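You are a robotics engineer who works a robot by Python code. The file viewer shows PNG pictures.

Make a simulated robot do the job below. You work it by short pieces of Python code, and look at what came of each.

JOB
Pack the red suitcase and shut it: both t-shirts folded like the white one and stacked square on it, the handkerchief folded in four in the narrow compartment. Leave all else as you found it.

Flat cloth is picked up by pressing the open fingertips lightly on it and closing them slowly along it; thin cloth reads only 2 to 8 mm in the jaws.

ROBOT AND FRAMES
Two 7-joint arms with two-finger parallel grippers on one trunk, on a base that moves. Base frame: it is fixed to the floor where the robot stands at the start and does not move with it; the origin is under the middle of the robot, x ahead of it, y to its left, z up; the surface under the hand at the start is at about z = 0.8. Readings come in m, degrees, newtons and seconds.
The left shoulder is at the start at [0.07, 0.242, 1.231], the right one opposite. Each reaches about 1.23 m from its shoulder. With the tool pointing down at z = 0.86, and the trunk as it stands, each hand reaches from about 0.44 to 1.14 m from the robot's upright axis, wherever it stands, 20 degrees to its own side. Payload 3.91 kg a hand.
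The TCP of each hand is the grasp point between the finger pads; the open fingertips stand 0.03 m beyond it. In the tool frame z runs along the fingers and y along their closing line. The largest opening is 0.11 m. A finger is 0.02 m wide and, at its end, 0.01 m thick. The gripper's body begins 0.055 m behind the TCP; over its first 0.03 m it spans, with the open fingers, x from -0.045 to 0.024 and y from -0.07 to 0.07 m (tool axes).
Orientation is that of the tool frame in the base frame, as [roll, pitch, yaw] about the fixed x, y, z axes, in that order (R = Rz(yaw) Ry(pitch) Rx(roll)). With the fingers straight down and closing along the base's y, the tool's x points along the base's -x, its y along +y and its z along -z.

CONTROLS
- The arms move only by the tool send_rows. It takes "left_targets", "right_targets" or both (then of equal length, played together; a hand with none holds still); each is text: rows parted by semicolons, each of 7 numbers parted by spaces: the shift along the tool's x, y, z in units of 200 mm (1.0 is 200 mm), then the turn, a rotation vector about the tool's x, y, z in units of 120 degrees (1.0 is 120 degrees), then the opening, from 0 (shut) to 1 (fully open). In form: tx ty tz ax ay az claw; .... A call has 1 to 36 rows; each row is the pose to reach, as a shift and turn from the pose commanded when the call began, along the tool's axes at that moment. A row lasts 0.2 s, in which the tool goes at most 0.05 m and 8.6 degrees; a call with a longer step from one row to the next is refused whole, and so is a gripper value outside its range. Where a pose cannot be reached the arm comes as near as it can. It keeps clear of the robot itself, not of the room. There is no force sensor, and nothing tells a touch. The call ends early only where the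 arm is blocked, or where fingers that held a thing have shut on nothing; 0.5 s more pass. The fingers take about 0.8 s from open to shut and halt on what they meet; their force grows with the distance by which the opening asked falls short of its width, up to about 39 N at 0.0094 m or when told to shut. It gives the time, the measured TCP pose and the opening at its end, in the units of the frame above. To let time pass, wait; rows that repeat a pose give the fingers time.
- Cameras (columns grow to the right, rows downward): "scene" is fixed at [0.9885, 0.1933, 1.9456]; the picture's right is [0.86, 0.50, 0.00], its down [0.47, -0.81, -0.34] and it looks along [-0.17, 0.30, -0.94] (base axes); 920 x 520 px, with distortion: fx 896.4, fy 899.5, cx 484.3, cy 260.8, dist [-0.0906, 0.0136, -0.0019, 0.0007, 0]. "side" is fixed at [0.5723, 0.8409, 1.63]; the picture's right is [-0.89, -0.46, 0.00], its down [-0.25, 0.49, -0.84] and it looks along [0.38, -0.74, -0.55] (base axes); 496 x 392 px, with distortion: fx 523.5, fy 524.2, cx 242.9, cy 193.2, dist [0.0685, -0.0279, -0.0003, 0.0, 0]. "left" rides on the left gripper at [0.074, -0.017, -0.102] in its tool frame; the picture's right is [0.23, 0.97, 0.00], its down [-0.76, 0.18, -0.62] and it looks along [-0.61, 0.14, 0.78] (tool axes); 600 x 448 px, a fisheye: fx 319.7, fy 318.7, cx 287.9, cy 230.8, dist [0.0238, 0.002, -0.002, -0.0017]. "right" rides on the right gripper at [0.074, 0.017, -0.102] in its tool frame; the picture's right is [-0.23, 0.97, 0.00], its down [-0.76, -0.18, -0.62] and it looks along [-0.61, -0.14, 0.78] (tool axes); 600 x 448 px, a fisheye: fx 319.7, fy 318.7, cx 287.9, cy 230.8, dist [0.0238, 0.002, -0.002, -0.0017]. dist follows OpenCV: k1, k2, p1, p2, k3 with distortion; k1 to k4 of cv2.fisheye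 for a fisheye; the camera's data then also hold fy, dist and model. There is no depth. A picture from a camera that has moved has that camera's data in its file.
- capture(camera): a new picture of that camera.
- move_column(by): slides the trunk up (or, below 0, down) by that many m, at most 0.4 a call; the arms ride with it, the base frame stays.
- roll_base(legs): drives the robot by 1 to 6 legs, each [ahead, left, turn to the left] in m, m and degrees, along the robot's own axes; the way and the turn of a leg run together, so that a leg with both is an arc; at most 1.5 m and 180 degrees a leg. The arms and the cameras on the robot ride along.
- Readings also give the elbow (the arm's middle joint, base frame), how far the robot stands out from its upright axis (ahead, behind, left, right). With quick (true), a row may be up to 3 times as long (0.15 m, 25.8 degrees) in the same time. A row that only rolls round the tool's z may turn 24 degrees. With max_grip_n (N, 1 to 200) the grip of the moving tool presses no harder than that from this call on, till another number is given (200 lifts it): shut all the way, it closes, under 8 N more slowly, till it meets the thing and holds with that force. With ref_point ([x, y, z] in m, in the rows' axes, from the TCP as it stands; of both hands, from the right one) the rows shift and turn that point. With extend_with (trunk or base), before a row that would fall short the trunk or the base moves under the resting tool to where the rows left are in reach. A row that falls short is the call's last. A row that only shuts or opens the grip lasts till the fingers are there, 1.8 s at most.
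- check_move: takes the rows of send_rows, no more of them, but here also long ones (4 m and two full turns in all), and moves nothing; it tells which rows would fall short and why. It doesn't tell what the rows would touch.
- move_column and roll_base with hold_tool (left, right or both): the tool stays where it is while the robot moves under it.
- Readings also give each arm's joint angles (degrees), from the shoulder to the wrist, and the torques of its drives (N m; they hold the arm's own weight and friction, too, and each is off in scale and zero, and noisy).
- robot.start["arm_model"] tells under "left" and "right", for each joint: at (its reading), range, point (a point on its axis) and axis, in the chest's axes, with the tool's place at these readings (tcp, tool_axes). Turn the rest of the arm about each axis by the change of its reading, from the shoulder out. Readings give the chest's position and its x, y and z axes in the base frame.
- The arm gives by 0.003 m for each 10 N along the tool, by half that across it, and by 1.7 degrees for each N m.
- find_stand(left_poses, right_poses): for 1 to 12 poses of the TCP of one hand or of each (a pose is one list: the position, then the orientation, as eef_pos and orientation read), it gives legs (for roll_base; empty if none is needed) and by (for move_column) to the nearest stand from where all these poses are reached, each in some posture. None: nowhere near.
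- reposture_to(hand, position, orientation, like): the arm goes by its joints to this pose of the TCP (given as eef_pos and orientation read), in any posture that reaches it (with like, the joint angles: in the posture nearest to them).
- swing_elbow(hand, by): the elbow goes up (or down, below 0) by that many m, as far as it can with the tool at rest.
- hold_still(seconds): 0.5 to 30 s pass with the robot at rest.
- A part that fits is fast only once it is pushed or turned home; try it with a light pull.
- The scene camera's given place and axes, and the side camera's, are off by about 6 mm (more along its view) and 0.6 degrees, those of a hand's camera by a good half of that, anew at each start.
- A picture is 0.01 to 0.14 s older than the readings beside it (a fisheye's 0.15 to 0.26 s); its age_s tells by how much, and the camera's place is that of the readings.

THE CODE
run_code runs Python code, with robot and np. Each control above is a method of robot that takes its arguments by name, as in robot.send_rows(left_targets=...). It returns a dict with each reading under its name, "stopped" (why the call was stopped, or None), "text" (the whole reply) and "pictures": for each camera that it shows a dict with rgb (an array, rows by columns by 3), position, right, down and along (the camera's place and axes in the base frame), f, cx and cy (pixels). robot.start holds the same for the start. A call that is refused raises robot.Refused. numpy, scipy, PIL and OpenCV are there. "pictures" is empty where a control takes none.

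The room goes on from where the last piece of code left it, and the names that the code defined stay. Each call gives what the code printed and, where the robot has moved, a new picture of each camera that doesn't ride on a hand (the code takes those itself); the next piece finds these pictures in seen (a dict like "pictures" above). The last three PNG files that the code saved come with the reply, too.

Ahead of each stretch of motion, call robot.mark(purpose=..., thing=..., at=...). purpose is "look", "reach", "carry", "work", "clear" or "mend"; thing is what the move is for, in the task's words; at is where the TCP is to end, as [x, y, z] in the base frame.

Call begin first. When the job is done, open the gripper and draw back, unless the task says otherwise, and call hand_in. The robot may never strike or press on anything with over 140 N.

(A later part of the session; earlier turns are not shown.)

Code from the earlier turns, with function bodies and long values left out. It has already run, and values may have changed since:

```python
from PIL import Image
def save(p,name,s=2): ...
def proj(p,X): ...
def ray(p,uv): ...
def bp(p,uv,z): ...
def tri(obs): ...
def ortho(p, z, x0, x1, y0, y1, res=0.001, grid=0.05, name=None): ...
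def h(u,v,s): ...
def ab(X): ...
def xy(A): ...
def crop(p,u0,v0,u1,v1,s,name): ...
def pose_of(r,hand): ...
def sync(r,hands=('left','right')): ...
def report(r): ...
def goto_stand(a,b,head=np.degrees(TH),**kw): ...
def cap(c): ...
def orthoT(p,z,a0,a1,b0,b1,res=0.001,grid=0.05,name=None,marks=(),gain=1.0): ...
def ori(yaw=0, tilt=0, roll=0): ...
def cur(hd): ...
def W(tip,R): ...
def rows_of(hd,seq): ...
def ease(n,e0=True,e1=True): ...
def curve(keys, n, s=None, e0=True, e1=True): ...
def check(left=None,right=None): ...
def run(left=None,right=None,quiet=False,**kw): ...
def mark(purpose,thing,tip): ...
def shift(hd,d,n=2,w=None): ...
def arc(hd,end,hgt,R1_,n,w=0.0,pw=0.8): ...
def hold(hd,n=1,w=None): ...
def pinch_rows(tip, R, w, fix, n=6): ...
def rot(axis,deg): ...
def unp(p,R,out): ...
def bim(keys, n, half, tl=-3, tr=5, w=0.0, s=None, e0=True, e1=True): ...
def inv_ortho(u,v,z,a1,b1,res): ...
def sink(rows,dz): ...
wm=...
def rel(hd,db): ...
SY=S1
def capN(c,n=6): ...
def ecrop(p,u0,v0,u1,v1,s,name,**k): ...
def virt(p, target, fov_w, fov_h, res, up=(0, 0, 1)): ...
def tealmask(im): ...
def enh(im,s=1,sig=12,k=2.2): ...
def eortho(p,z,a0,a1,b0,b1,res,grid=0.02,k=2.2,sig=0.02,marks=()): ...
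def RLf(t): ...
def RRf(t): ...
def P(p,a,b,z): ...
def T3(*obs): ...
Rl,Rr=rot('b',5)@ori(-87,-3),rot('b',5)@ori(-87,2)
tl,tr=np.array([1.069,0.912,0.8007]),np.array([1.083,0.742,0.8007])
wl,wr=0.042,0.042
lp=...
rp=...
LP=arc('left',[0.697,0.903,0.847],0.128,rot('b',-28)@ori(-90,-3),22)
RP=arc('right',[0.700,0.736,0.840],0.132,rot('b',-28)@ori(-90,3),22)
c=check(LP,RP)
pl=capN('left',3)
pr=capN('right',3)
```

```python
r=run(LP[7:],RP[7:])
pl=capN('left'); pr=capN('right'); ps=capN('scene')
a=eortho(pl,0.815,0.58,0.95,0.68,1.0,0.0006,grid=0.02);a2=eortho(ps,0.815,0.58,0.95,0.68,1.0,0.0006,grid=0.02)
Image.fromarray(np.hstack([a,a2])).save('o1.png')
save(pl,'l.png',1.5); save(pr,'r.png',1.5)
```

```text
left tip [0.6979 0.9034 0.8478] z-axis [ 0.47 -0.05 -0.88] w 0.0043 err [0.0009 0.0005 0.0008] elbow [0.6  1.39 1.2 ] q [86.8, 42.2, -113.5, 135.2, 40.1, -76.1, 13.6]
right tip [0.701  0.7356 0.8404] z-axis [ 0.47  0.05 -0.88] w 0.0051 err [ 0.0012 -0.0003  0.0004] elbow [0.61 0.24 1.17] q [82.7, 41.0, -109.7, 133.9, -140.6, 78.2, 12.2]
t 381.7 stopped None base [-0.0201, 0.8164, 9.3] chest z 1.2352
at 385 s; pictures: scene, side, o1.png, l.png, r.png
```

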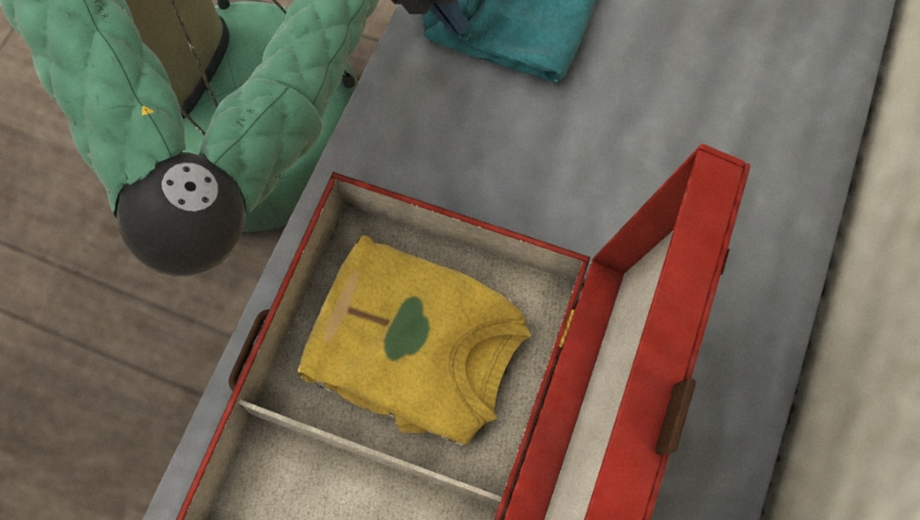

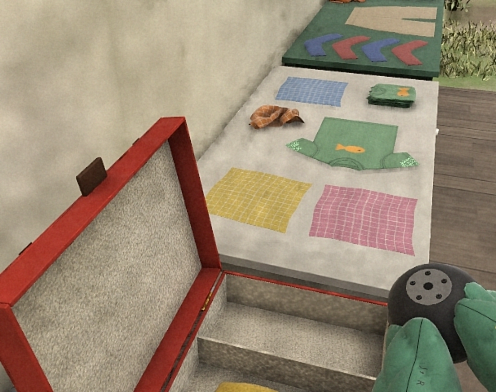

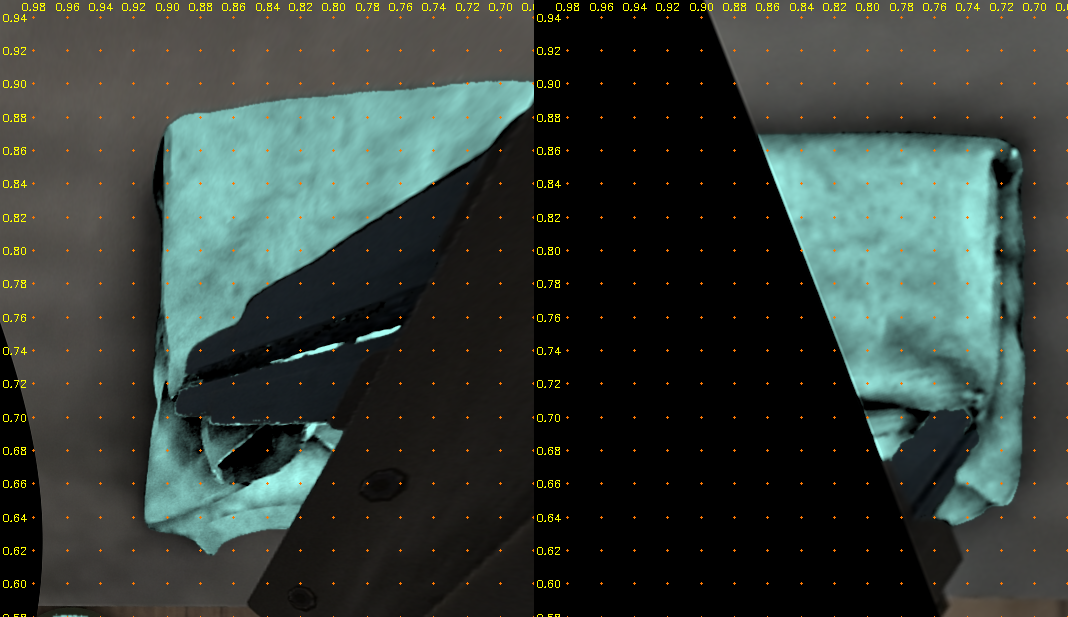

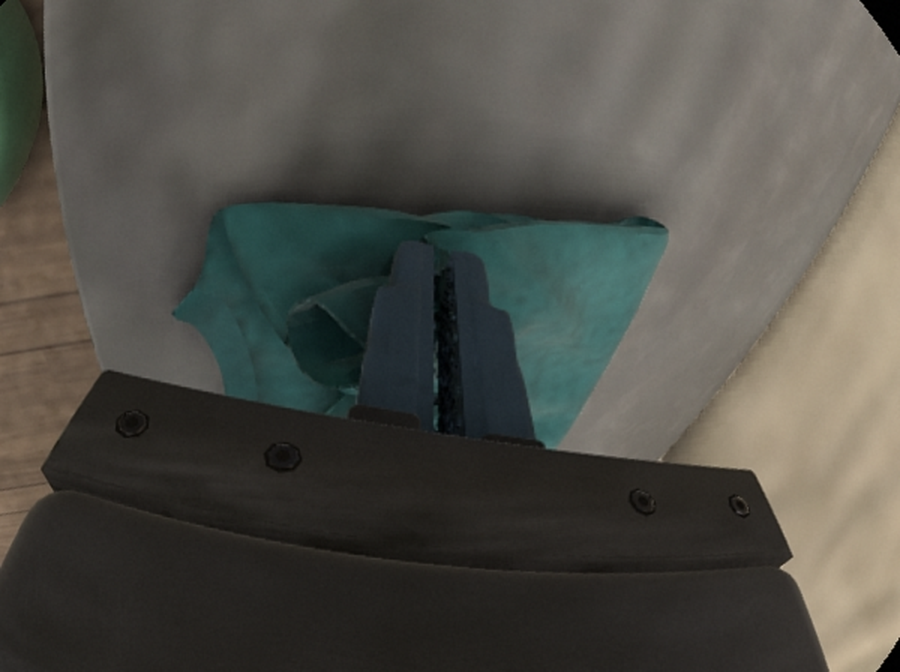

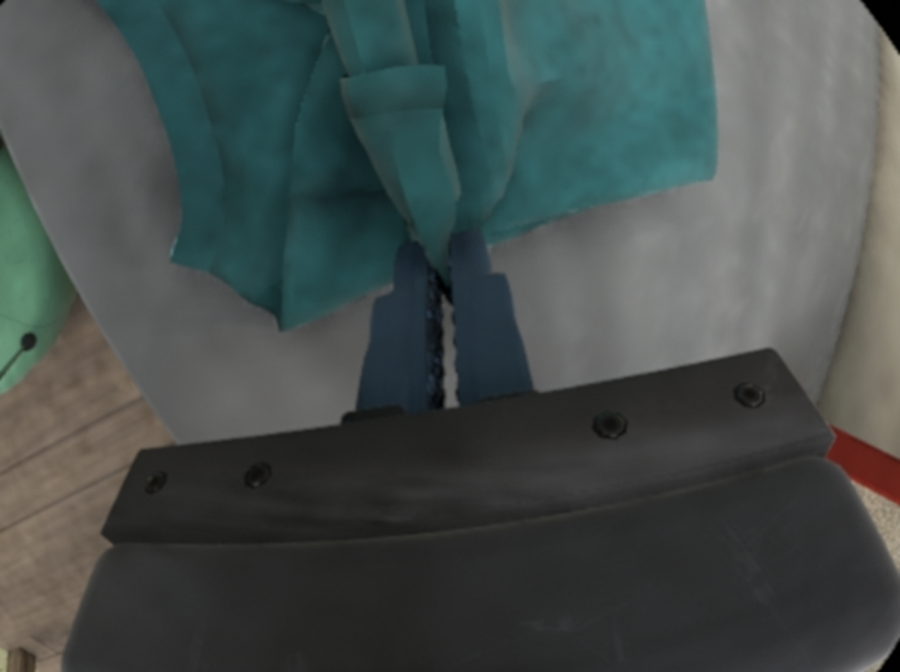

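```python
Rl=cur('left')[1];Rr=cur('right')[1]
mark('reach','folded teal t-shirt',[0.835,0.885,0.925])
lp=curve([cur('left'),([0.679,0.903,0.843],Rl,0.0),([0.673,0.903,0.845],Rl,0.022),([0.664,0.903,0.850],Rl,0.026),([0.665,0.90,0.888],rot('b',-17)@ori(-90,-4),0.04),([0.835,0.888,0.925],rot('b',5)@ori(-90,-6),0.056)],19,s=[0,0.12,0.24,0.32,0.48,1],e0=False)
rp=curve([cur('right'),([0.681,0.733,0.835],Rr,0.0),([0.675,0.733,0.838],Rr,0.022),([0.666,0.733,0.843],Rr,0.026),([0.665,0.733,0.885],rot('b',-17)@ori(-90,6),0.04),([0.835,0.735,0.925],rot('b',5)@ori(-90,9),0.056)],19,s=[0,0.12,0.24,0.32,0.48,1],e0=False)
c=check(lp,rp)
if 'every row' in c['text']:
    r=run(lp,rp)
    pl=capN('left'); pr=capN('right'); ps=capN('scene')
    a=eortho(pl,0.82,0.58,0.92,0.68,0.96,0.0006,grid=0.02);a2=eortho(ps,0.82,0.58,0.92,0.68,0.96,0.0006,grid=0.02);b=eortho(pr,0.82,0.58,0.92,0.68,0.96,0.0006,grid=0.02)
    Image.fromarray(np.hstack([a,a2,b])).save('o1.png')
    save(pl,'l.png',1.5); save(pr,'r.png',1.5)
```

```text
left step [np.float64(0.01968734904168903), np.float64(4.379552919086881)]
right step [np.float64(0.019851200990855772), np.float64(4.520440931716913)]
every row is in reach
left tip [0.8355 0.8891 0.9246] z-axis [-0.09 -0.11 -0.99] w 0.055 err [ 0.0003  0.0013 -0.0004] elbow [0.63 1.36 1.25] q [92.1, 37.9, -102.1, 106.9, 94.9, -75.1, -22.3]
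right tip [0.8351 0.7346 0.9251] z-axis [-0.08  0.16 -0.98] w 0.055 err [ 0.     -0.0005  0.0001] elbow [0.63 0.25 1.22] q [88.9, 39.3, -98.0, 107.4, -86.0, 75.2, -22.7]
t 389.8 stopped None base [-0.0201, 0.8164, 9.3] chest z 1.2358
at 390 s; pictures: scene, side, o1.png, l.png, r.png
```

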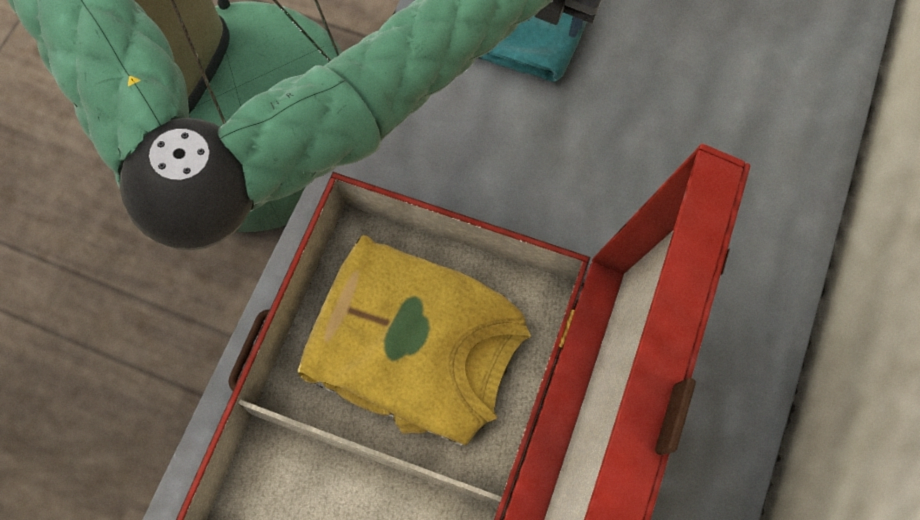

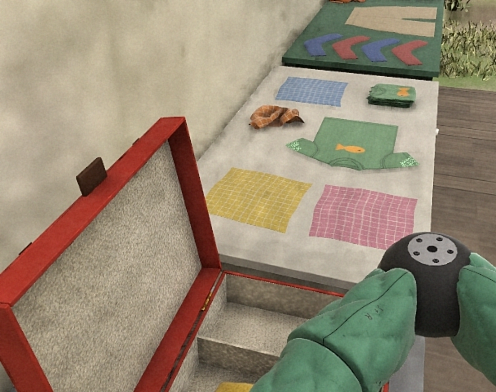

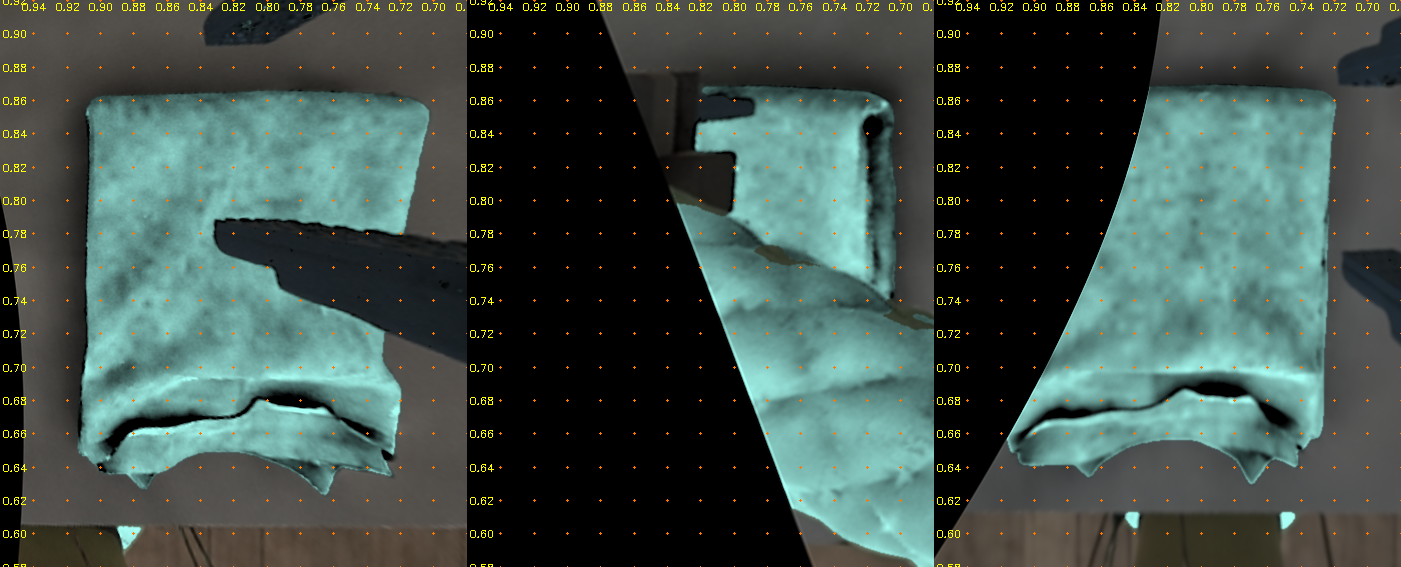

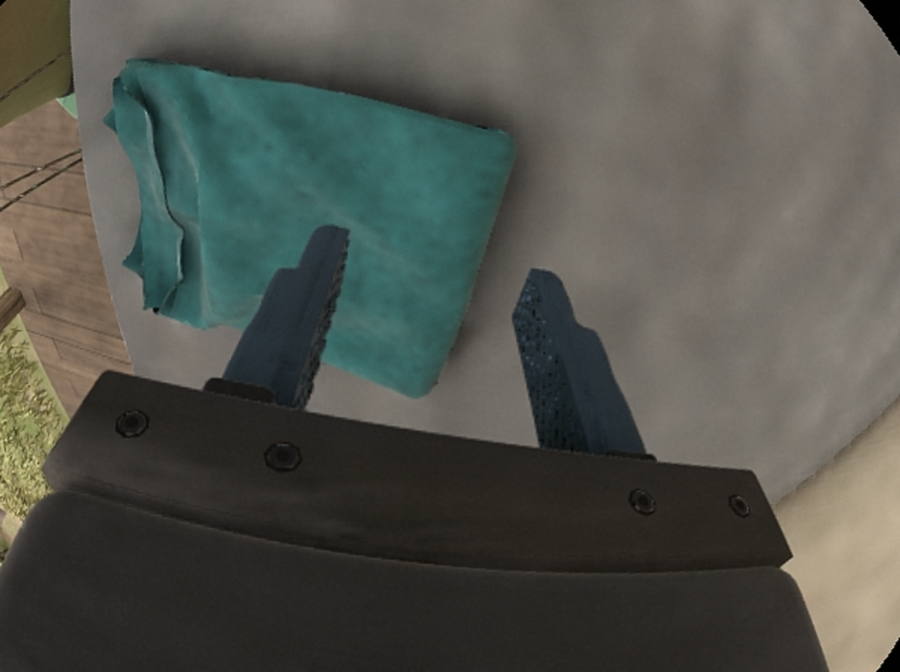

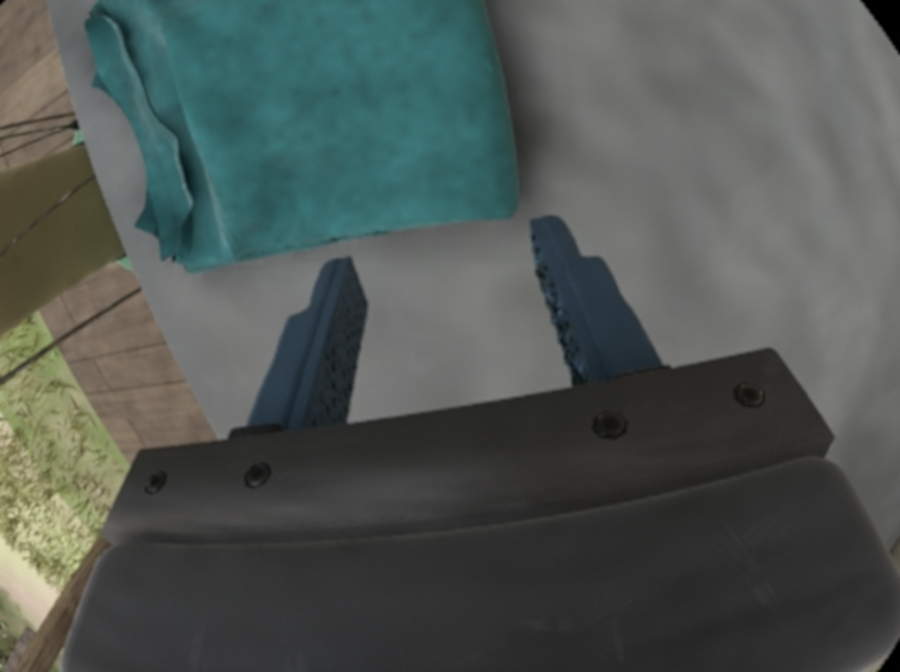

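```python
Rl,Rr=rot('b',9)@ori(-90,-6),rot('b',9)@ori(-90,9)
tl,tr=np.array([0.846,0.884,0.8035]),np.array([0.849,0.740,0.804])
mark('reach','folded teal t-shirt',tl)
w=0.056
lp=curve([cur('left'),(tl+[0,0,0.045],Rl,w),(tl,Rl,w)],8,e0=False)+[(tl,Rl,w)]+sink(pinch_rows(tl,Rl,w,[-0.7,0,0],8),0.002)
rp=curve([cur('right'),(tr+[0,0,0.045],Rr,w),(tr,Rr,w)],8,e0=False)+[(tr,Rr,w)]+sink(pinch_rows(tr,Rr,w,[-0.7,0,0],8),0.002)
c=check(lp,rp)
if 'every row' in c['text']:
    r=run(lp,rp)
    pl=capN('left',3); pr=capN('right',3)
    save(pl,'l.png',1.5); save(pr,'r.png',1.5)
```

```text
left step [np.float64(0.019978354859887852), np.float64(1.0127713758952344)]
right step [np.float64(0.020139895898105272), np.float64(1.0125308567595004)]
every row is in reach
left tip [0.8303 0.8845 0.806 ] z-axis [-0.15 -0.11 -0.98] w 0.0074 err [0.0027 0.0012 0.0053] elbow [0.64 1.33 1.18] q [84.9, 35.0, -105.9, 101.2, 92.7, -70.0, -25.2]
right tip [0.8334 0.74   0.8067] z-axis [-0.15  0.16 -0.98] w 0.0074 err [0.0029 0.0004 0.0055] elbow [0.63 0.28 1.16] q [81.4, 36.4, -101.3, 101.1, -88.2, 70.5, -26.3]
t 393.9 stopped None base [-0.02, 0.8164, 9.3] chest z 1.236
at 394 s; pictures: scene, side, l.png, r.png
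```

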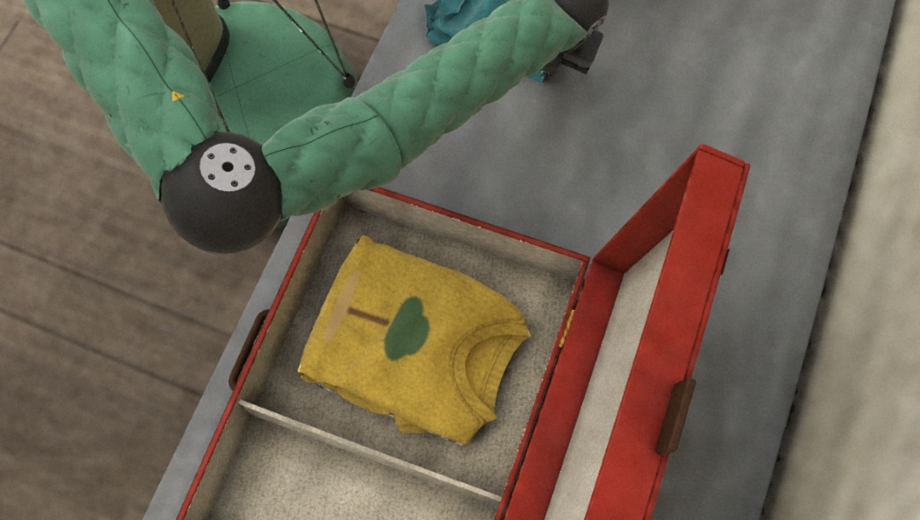

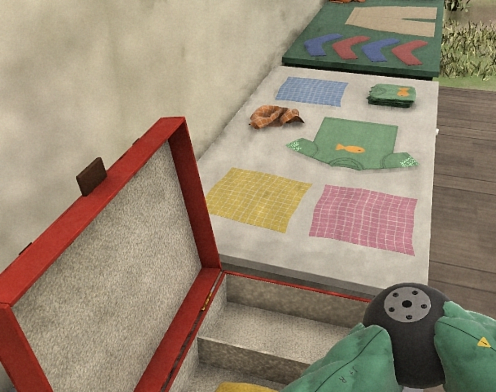

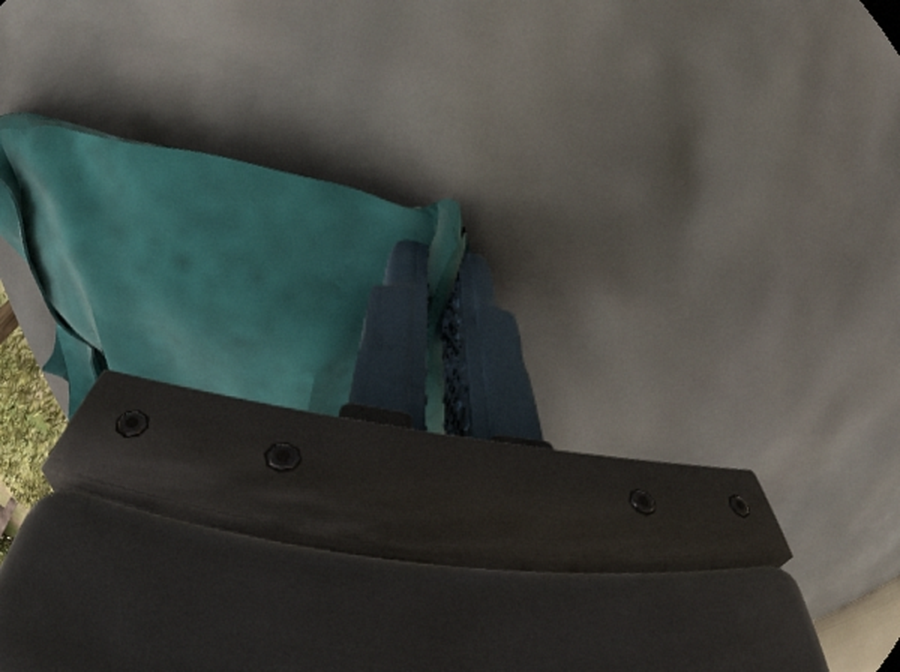

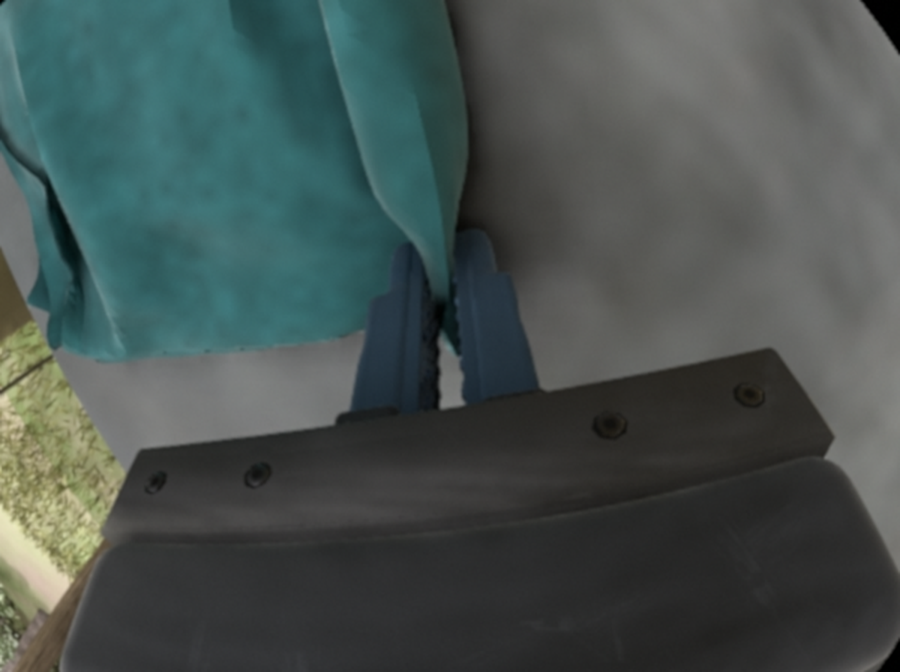

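```python
tL,tR=cur('left')[0],cur('right')[0]; M=(tL+tR)/2; d=tL-tR; yaw=np.degrees(np.arctan2(d[1],d[0])); print(M,yaw,np.linalg.norm(d))
mark('carry','folded teal t-shirt',[0.72,0.28,0.87])
LP,RP=bim([(M[0],M[1],M[2],yaw,9),(0.815,0.812,0.88,90.5,7),(0.772,0.812,1.0,90,3),(0.768,0.812,1.09,90,0),(0.79,0.812,1.165,90,0)],20,0.0695,tl=-6,tr=9)
c=check(LP,RP)
r=run(LP[:8],RP[:8])
if min(r['left_gripper_width'],r['right_gripper_width'])>0.005:
    r=run(LP[8:],RP[8:])
pl=capN('left',3); pr=capN('right',3)
save(pl,'l.png',1.5); save(pr,'r.png',1.5)
```

```text
[0.829 0.812 0.801] 91.19348942398204 0.1440321144745156
left step [np.float64(0.02371760555082843), np.float64(1.1092736020372878)]
right step [np.float64(0.023816957746225952), np.float64(1.1092736020372866)]
every row is in reach
left tip [0.792  0.8825 0.9376] z-axis [-0.09 -0.11 -0.99] w 0.007 err [-0.0001  0.0012  0.0001] elbow [0.62 1.37 1.25] q [93.9, 39.0, -102.7, 112.6, 95.5, -74.8, -17.9]
right tip [0.7924 0.7429 0.9388] z-axis [-0.09  0.16 -0.98] w 0.007 err [0.     0.0004 0.0013] elbow [0.62 0.25 1.23] q [90.5, 40.3, -98.5, 112.8, -85.3, 75.2, -18.8]
t 396.0 stopped None base [-0.0201, 0.8164, 9.3] chest z 1.2324
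left tip [0.7898 0.8814 1.1655] z-axis [-0.01 -0.1  -0.99] w 0.0066 err [ 0.     -0.0002  0.0005] elbow [0.6  1.37 1.37] q [107.7, 39.9, -93.6, 113.6, 107.0, -86.0, -16.5]
right tip [0.7903 0.7421 1.1657] z-axis [-0.    0.16 -0.99] w 0.007 err [ 0.0004 -0.0004  0.0007] elbow [0.6  0.24 1.34] q [104.0, 41.1, -89.3, 114.1, -74.2, 85.9, -16.2]
t 400.0 stopped None base [-0.0201, 0.8164, 9.3] chest z 1.2352
at 400 s; pictures: scene, side, l.png, r.png
```

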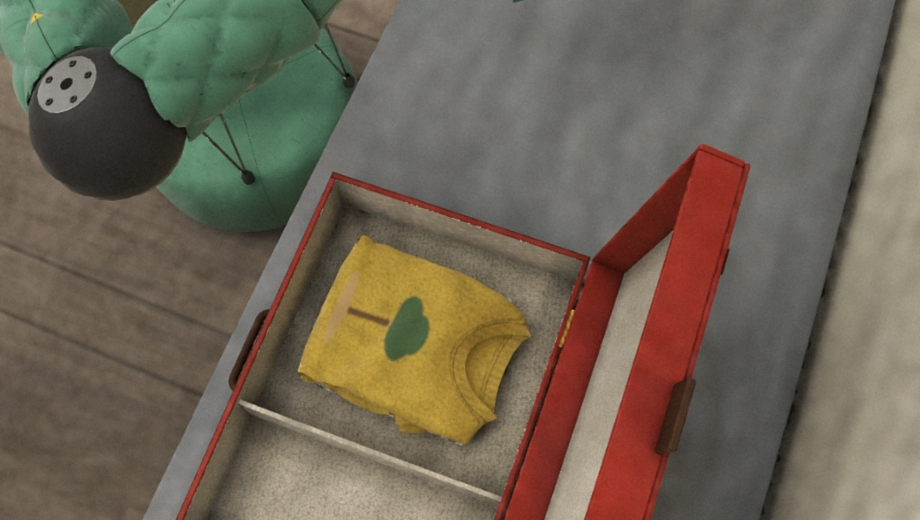

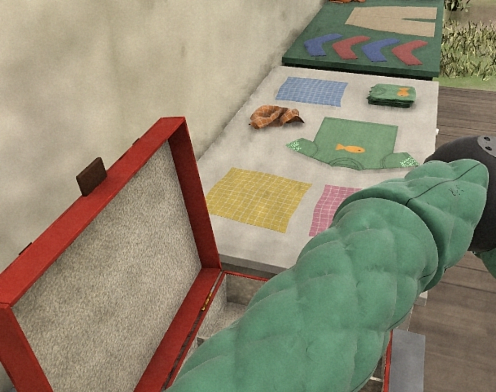

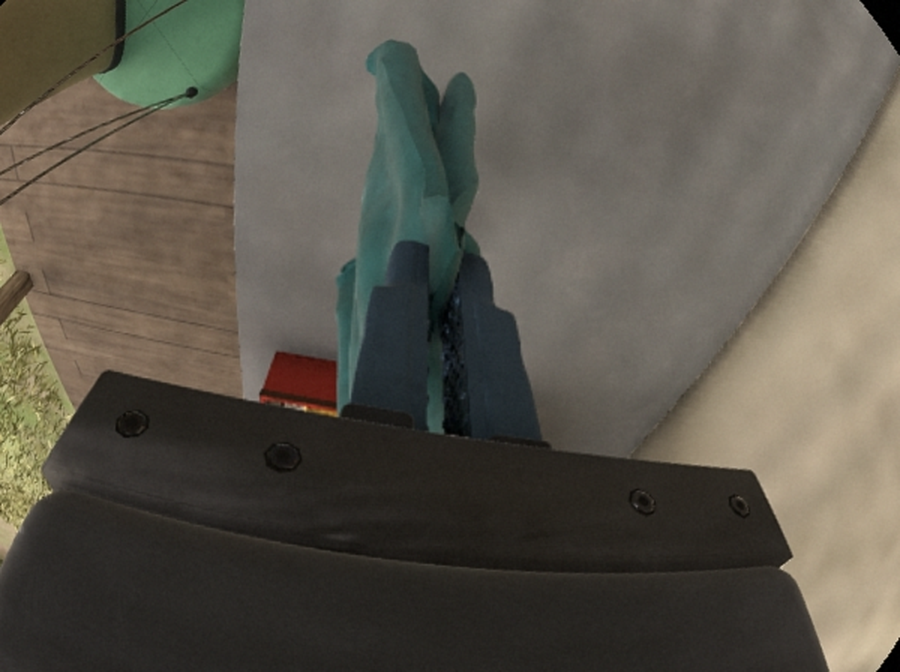

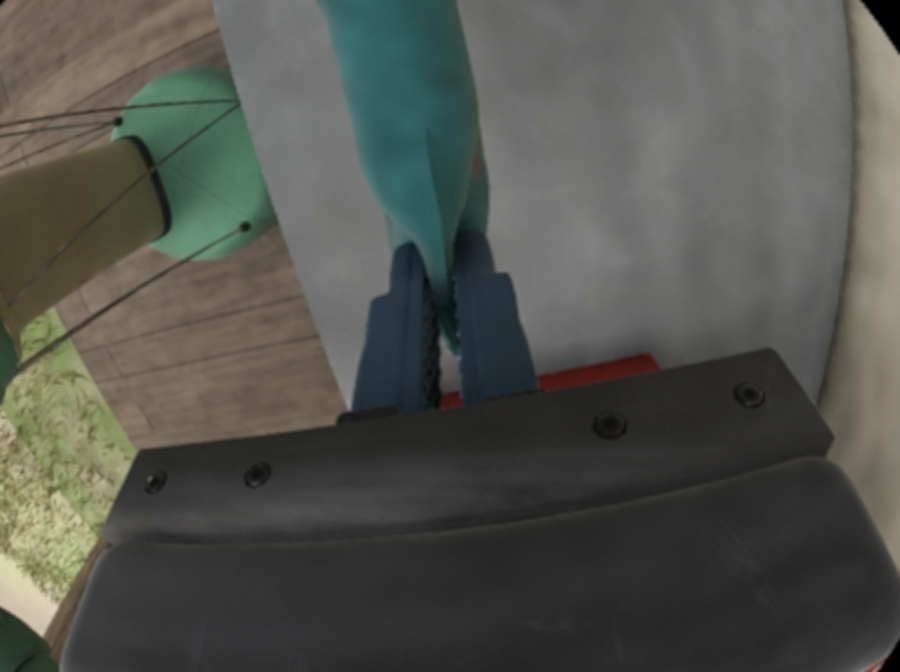

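```python
r=goto_stand(0.17,0.28)
pl=capN('left',3); pr=capN('right',3); ps=capN('scene'); pd=capN('side')
save(pd,'d.png',2.5); save(pl,'l.png',1.5); save(ps,'s.png',1.5)
```

```text
left tip [0.8489 0.3501 1.1658] z-axis [ 0.   -0.1  -0.99] w 0.0066 err [0. 0. 0.] elbow [0.66 0.84 1.37] q [107.7, 40.0, -93.6, 113.8, 106.6, -85.9, -16.3]
right tip [0.8497 0.2102 1.1659] z-axis [-0.    0.16 -0.99] w 0.007 err [0. 0. 0.] elbow [ 0.66 -0.29  1.34] q [104.0, 41.1, -89.3, 114.1, -74.2, 85.9, -16.2]
t 404.1 stopped None base [0.1241, 0.3011, 9.5] chest z 1.2352
at 405 s; pictures: scene, side, d.png, l.png, s.png
```

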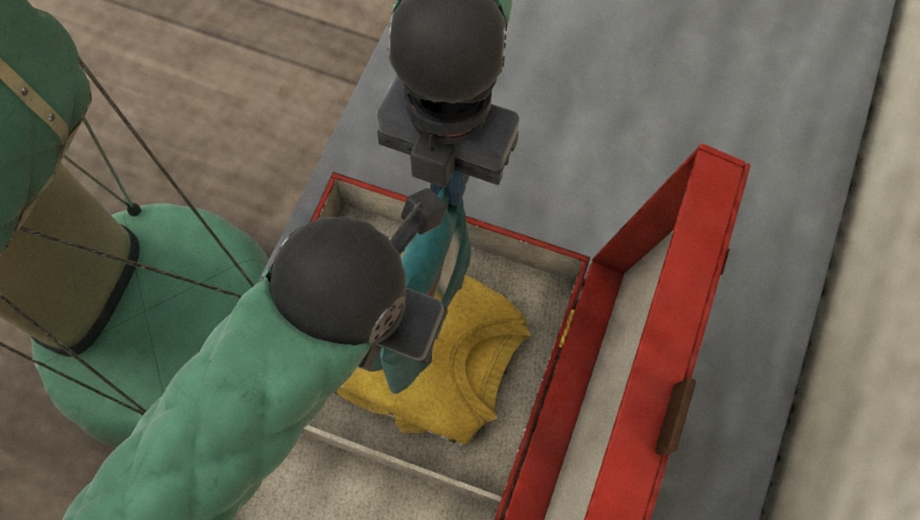

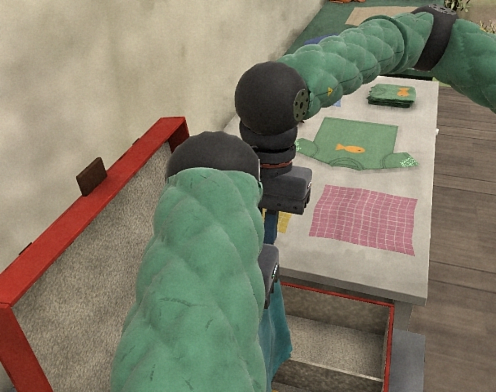

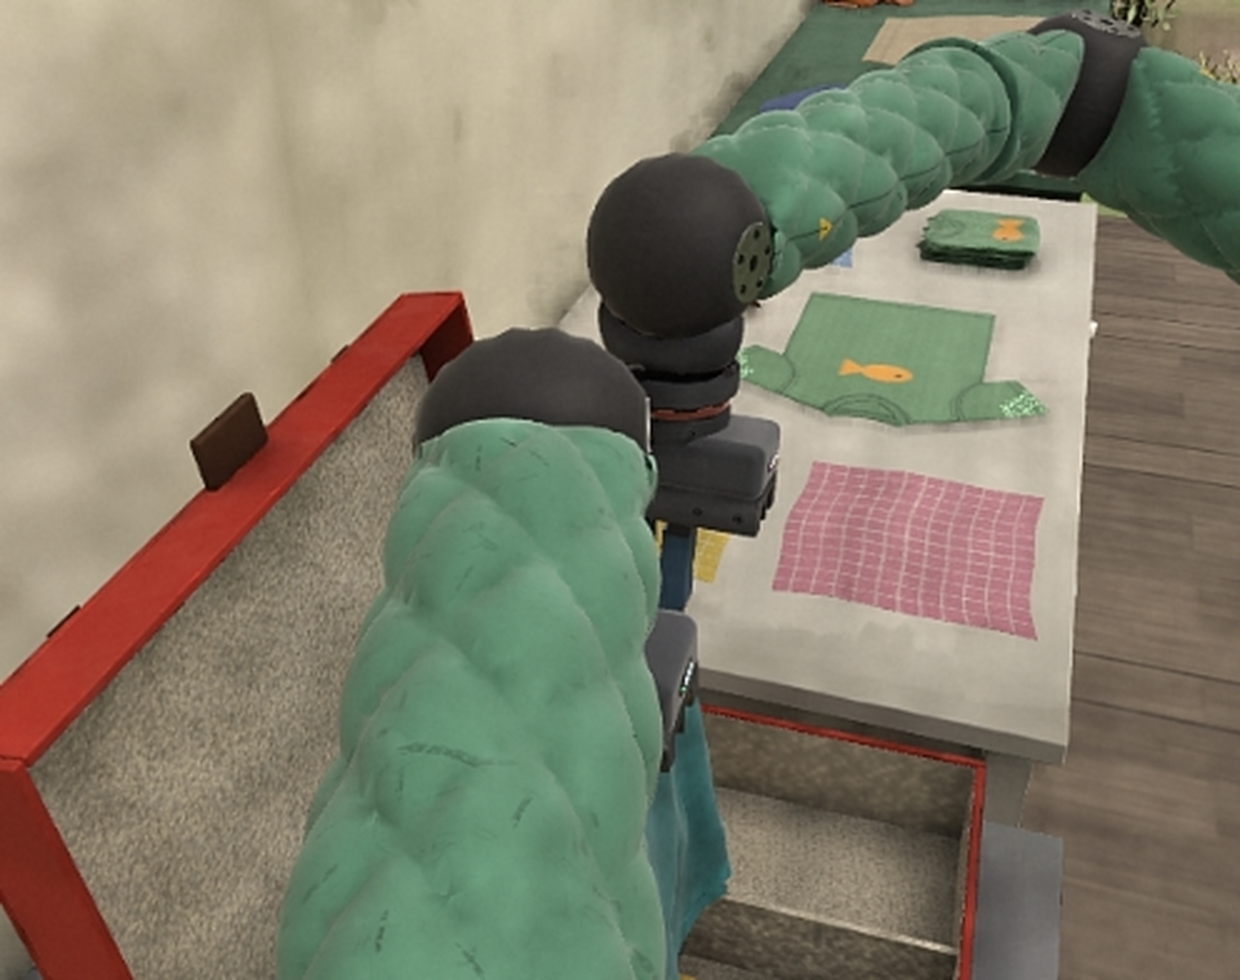

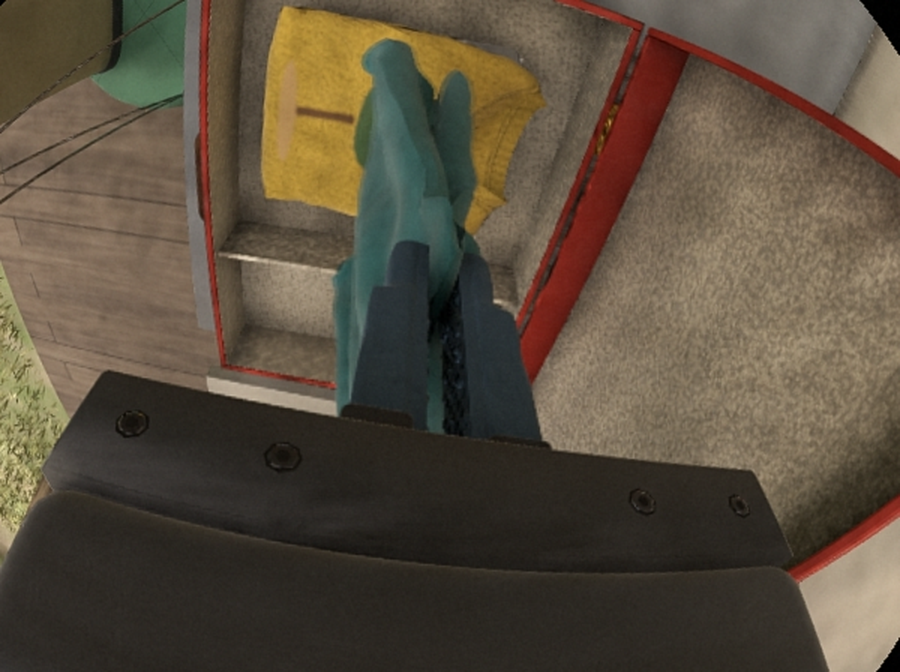

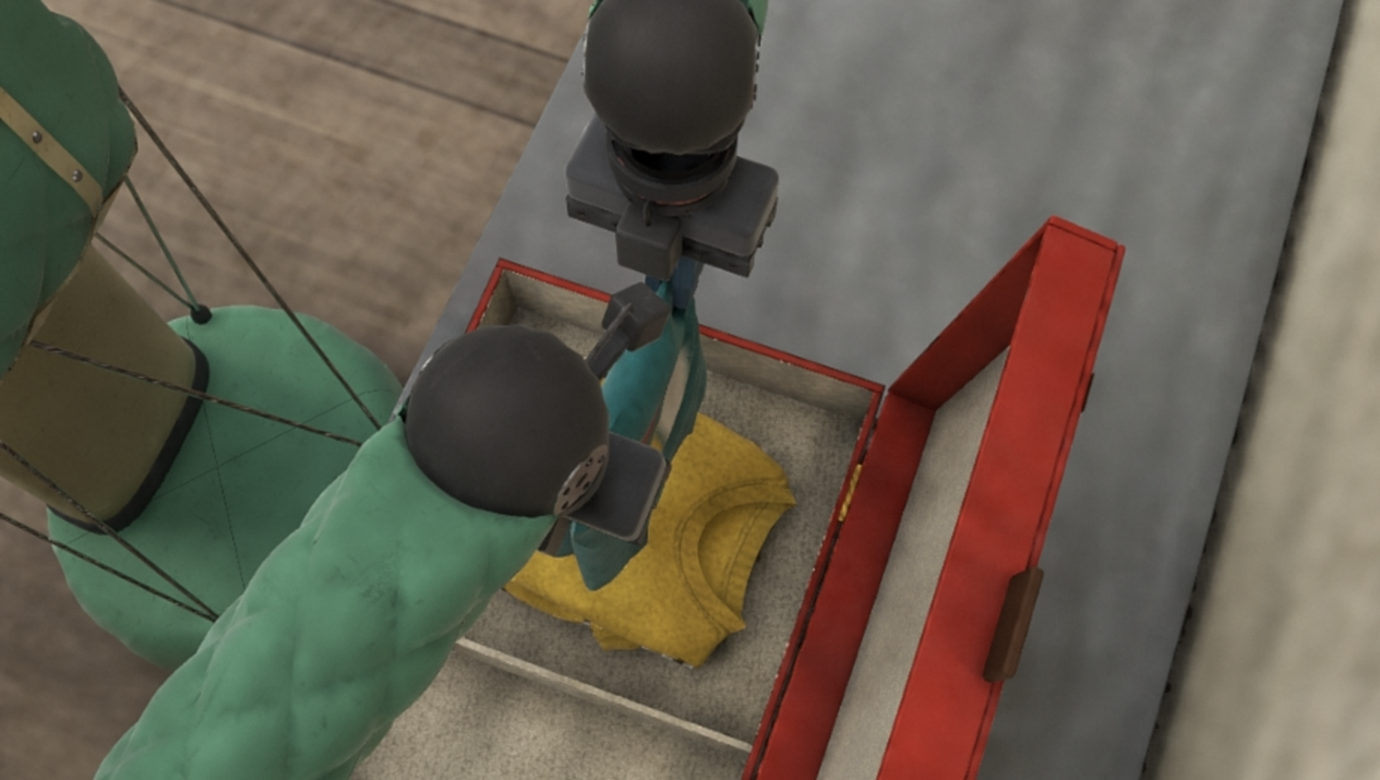

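```python
a=orthoT(SY,0.845,0.66,1.0,0.14,0.42,res=0.0005,grid=0.02,marks=wm); b=orthoT(pl,0.845,0.66,1.0,0.14,0.42,res=0.0005,grid=0.02,marks=wm)
Image.fromarray(np.hstack([a,b])).save('o1.png')
```

```text
at 405 s; pictures: o1.png
```

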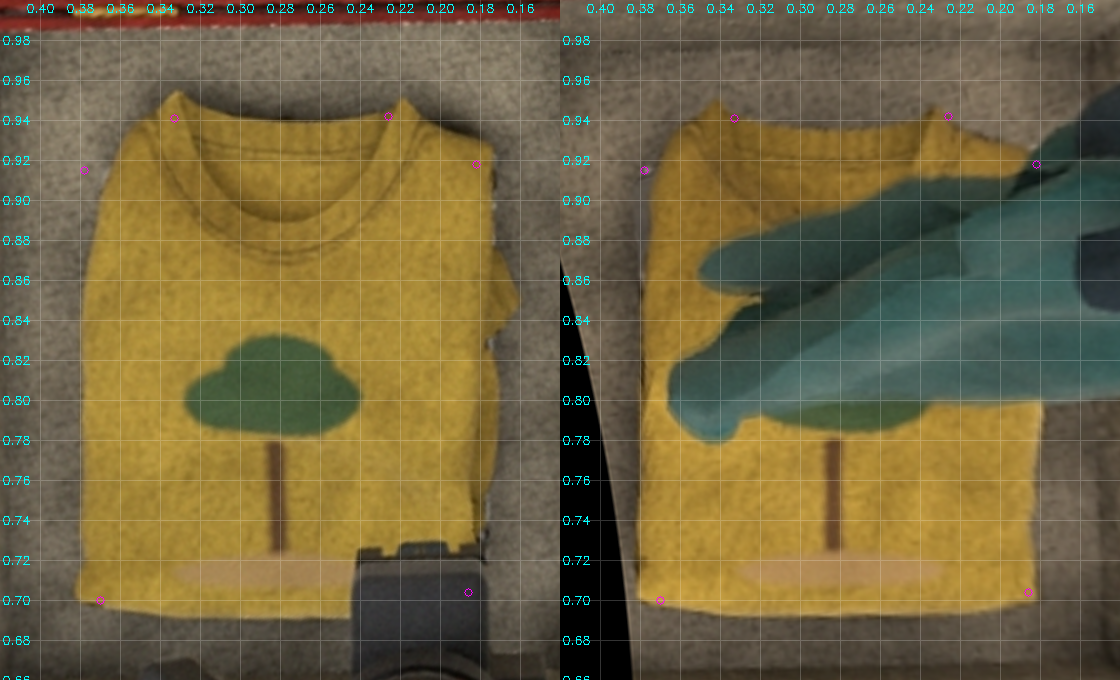

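```python
tL,tR=cur('left')[0],cur('right')[0]; M=(tL+tR)/2; d=tL-tR; yaw=np.degrees(np.arctan2(d[1],d[0])); print(M,yaw,np.linalg.norm(d))
mark('carry','folded teal t-shirt',[0.737,0.281,0.868])
lp,rp=bim([(M[0],M[1],M[2],yaw,0),(0.917,0.281,1.11,90.5,-6),(0.948,0.280,1.05,90.5,-12),(0.90,0.280,1.02,90.5,-15),(0.816,0.280,0.954,90.5,-21),(0.765,0.280,0.902,90.5,-27),(0.737,0.280,0.868,90.5,-31)],28,0.070,tl=-6,tr=9)
c=check(lp,rp)
if 'every row' in c['text']:
    r=run(lp,rp)
    pl=capN('left'); pr=capN('right'); ps=capN('scene')
    save(pl,'l.png',1.5);save(pr,'r.png',1.5)
    orthoT(ps,0.86,0.62,1.02,0.08,0.48,res=0.0005,grid=0.02,name='o1.png',marks=wm)
```

```text
[0.8493 0.2801 1.1658] 90.32054581206692 0.1399032556247545
left step [np.float64(0.02362058488788877), np.float64(1.70834912360456)]
right step [np.float64(0.02361724321906097), np.float64(1.7083491236045603)]
every row is in reach
left tip [0.7367 0.3497 0.868 ] z-axis [ 0.51 -0.1  -0.85] w 0.0066 err [ 0.0004 -0.0003  0.    ] elbow [0.67 0.85 1.2 ] q [86.4, 41.1, -112.6, 138.7, 36.3, -77.9, 17.2]
right tip [0.7377 0.2098 0.8676] z-axis [ 0.51  0.16 -0.85] w 0.0066 err [ 0.0001 -0.0002 -0.0004] elbow [ 0.65 -0.31  1.16] q [81.6, 43.9, -107.9, 138.9, -145.6, 76.2, 12.5]
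t 411.1 stopped None base [0.124, 0.3013, 9.5] chest z 1.2353
at 421 s; pictures: scene, side, l.png, r.png, o1.png
```

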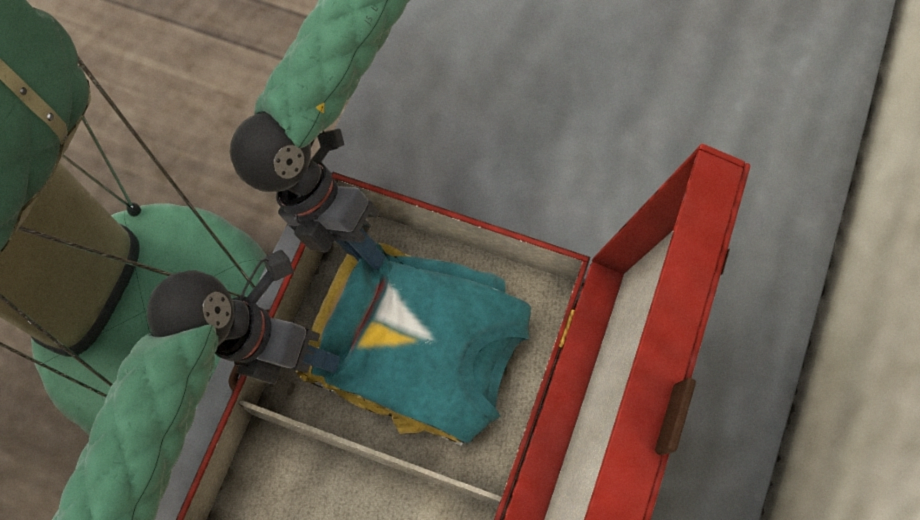

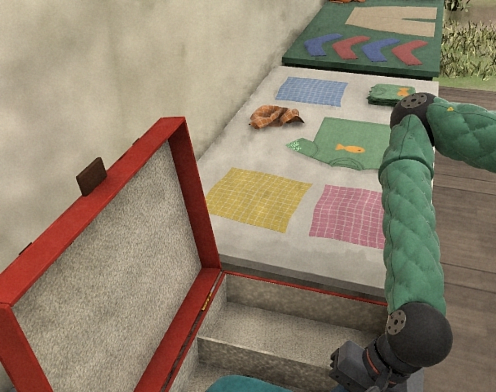

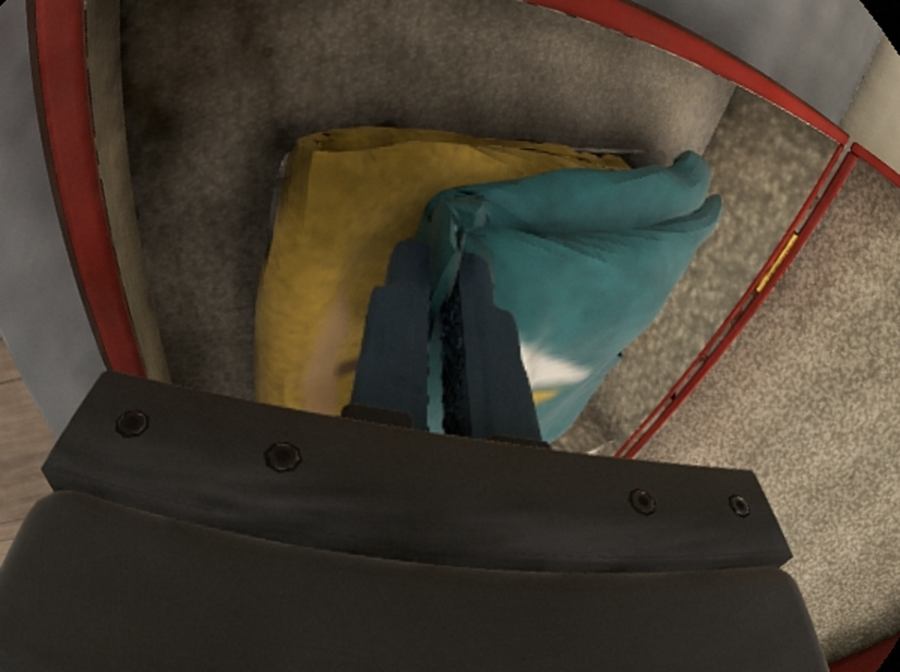

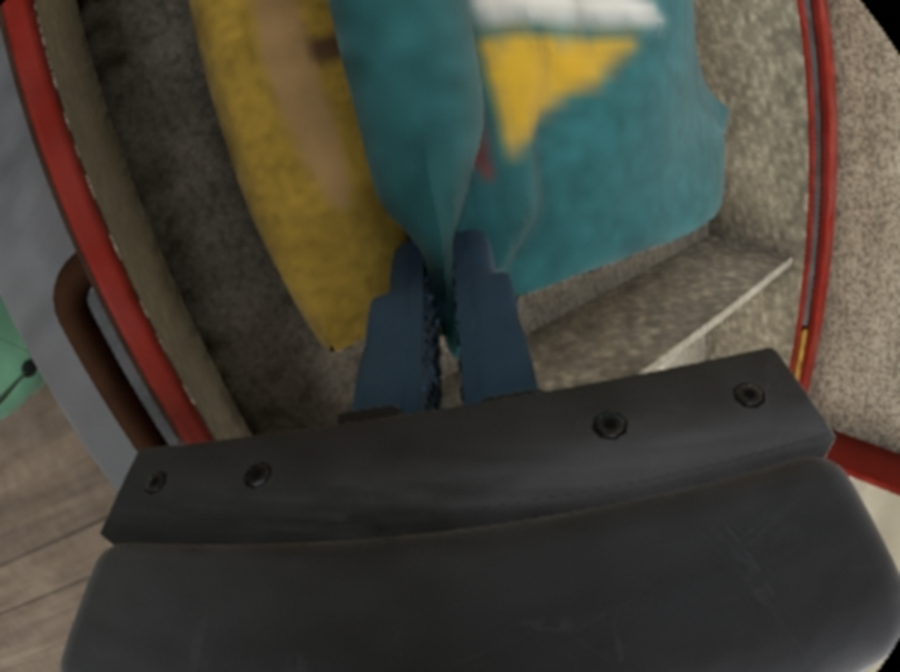

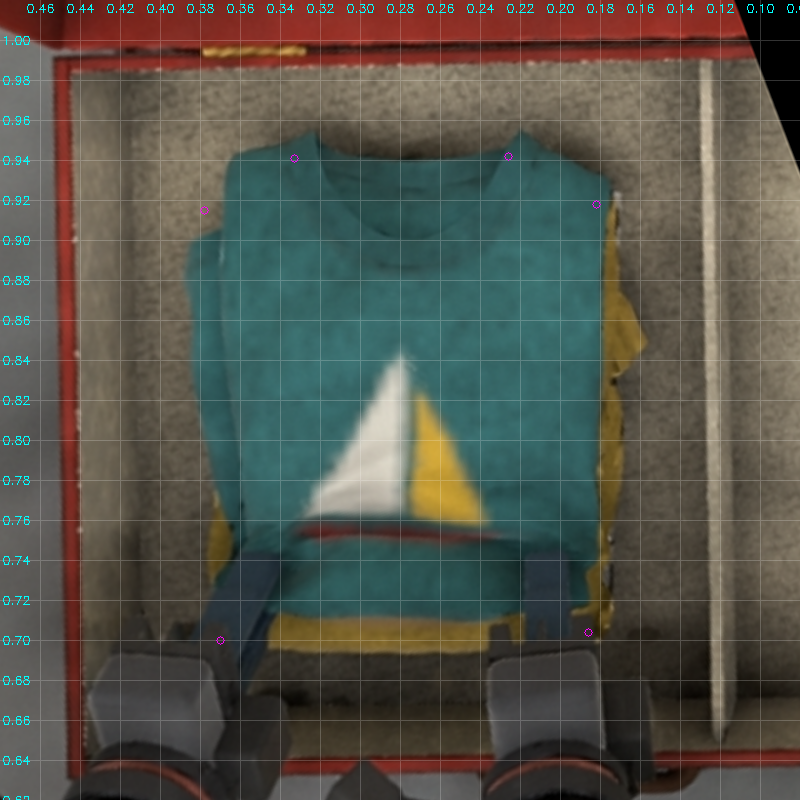

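```python
mark('clear','folded teal t-shirt',[0.75,0.40,1.06])
def rel2(hd,db,d):
    t,R,_=cur(hd); z=R[:,2]; t=t+np.array(d)
    return curve([cur(hd),(t+[-0.003,0,-0.002],R,0.0),(t+[-0.005,0,-0.001],rot('b',2)@R,0.026),(t+[-0.008,0,0]-0.035*z,rot('b',11)@R,0.03),(t+[-0.025,db*0.3,0.085],rot('b',21)@R,0.04),(t+[0.02,db,0.19],rot('b',31)@R,0.04)],15,s=[0,0.14,0.31,0.5,0.7,1],e0=False)
lp=rel2('left',0.10,[-0.007,0.006,-0.002]);rp=rel2('right',0.02,[-0.007,0.004,-0.002])
c=check(lp,rp)
if 'every row' in c['text']:
    r=run(lp,rp)
    pl=capN('left'); pr=capN('right'); ps=capN('scene')
    a=orthoT(ps,0.865,0.62,1.02,0.10,0.46,res=0.0006,grid=0.02,marks=wm)
    b=orthoT(pl,0.865,0.62,1.02,0.10,0.46,res=0.0006,grid=0.02,marks=wm)
    Image.fromarray(np.hstack([a,b])).save('o1.png'); save(pl,'l.png',2); save(pr,'r.png',1.5)
```

```text
left step [np.float64(0.02392099095303873), np.float64(3.7878163482047382)]
right step [np.float64(0.021441636082746532), np.float64(3.7878163482047316)]
every row is in reach
left tip [0.7504 0.4553 1.0553] z-axis [-0.   -0.1  -0.99] w 0.0398 err [ 0.0012 -0.0005 -0.0007] elbow [0.57 0.95 1.31] q [104.3, 55.6, -100.5, 130.9, 98.1, -80.0, -15.6]
right tip [0.7504 0.2334 1.0557] z-axis [-0.    0.16 -0.99] w 0.0398 err [-0.     -0.0006 -0.0003] elbow [ 0.67 -0.3   1.29] q [97.3, 42.0, -92.6, 128.0, -83.9, 79.3, -4.5]
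t 425.6 stopped None base [0.124, 0.3013, 9.5] chest z 1.2353
at 426 s; pictures: scene, side, o1.png, l.png, r.png
```

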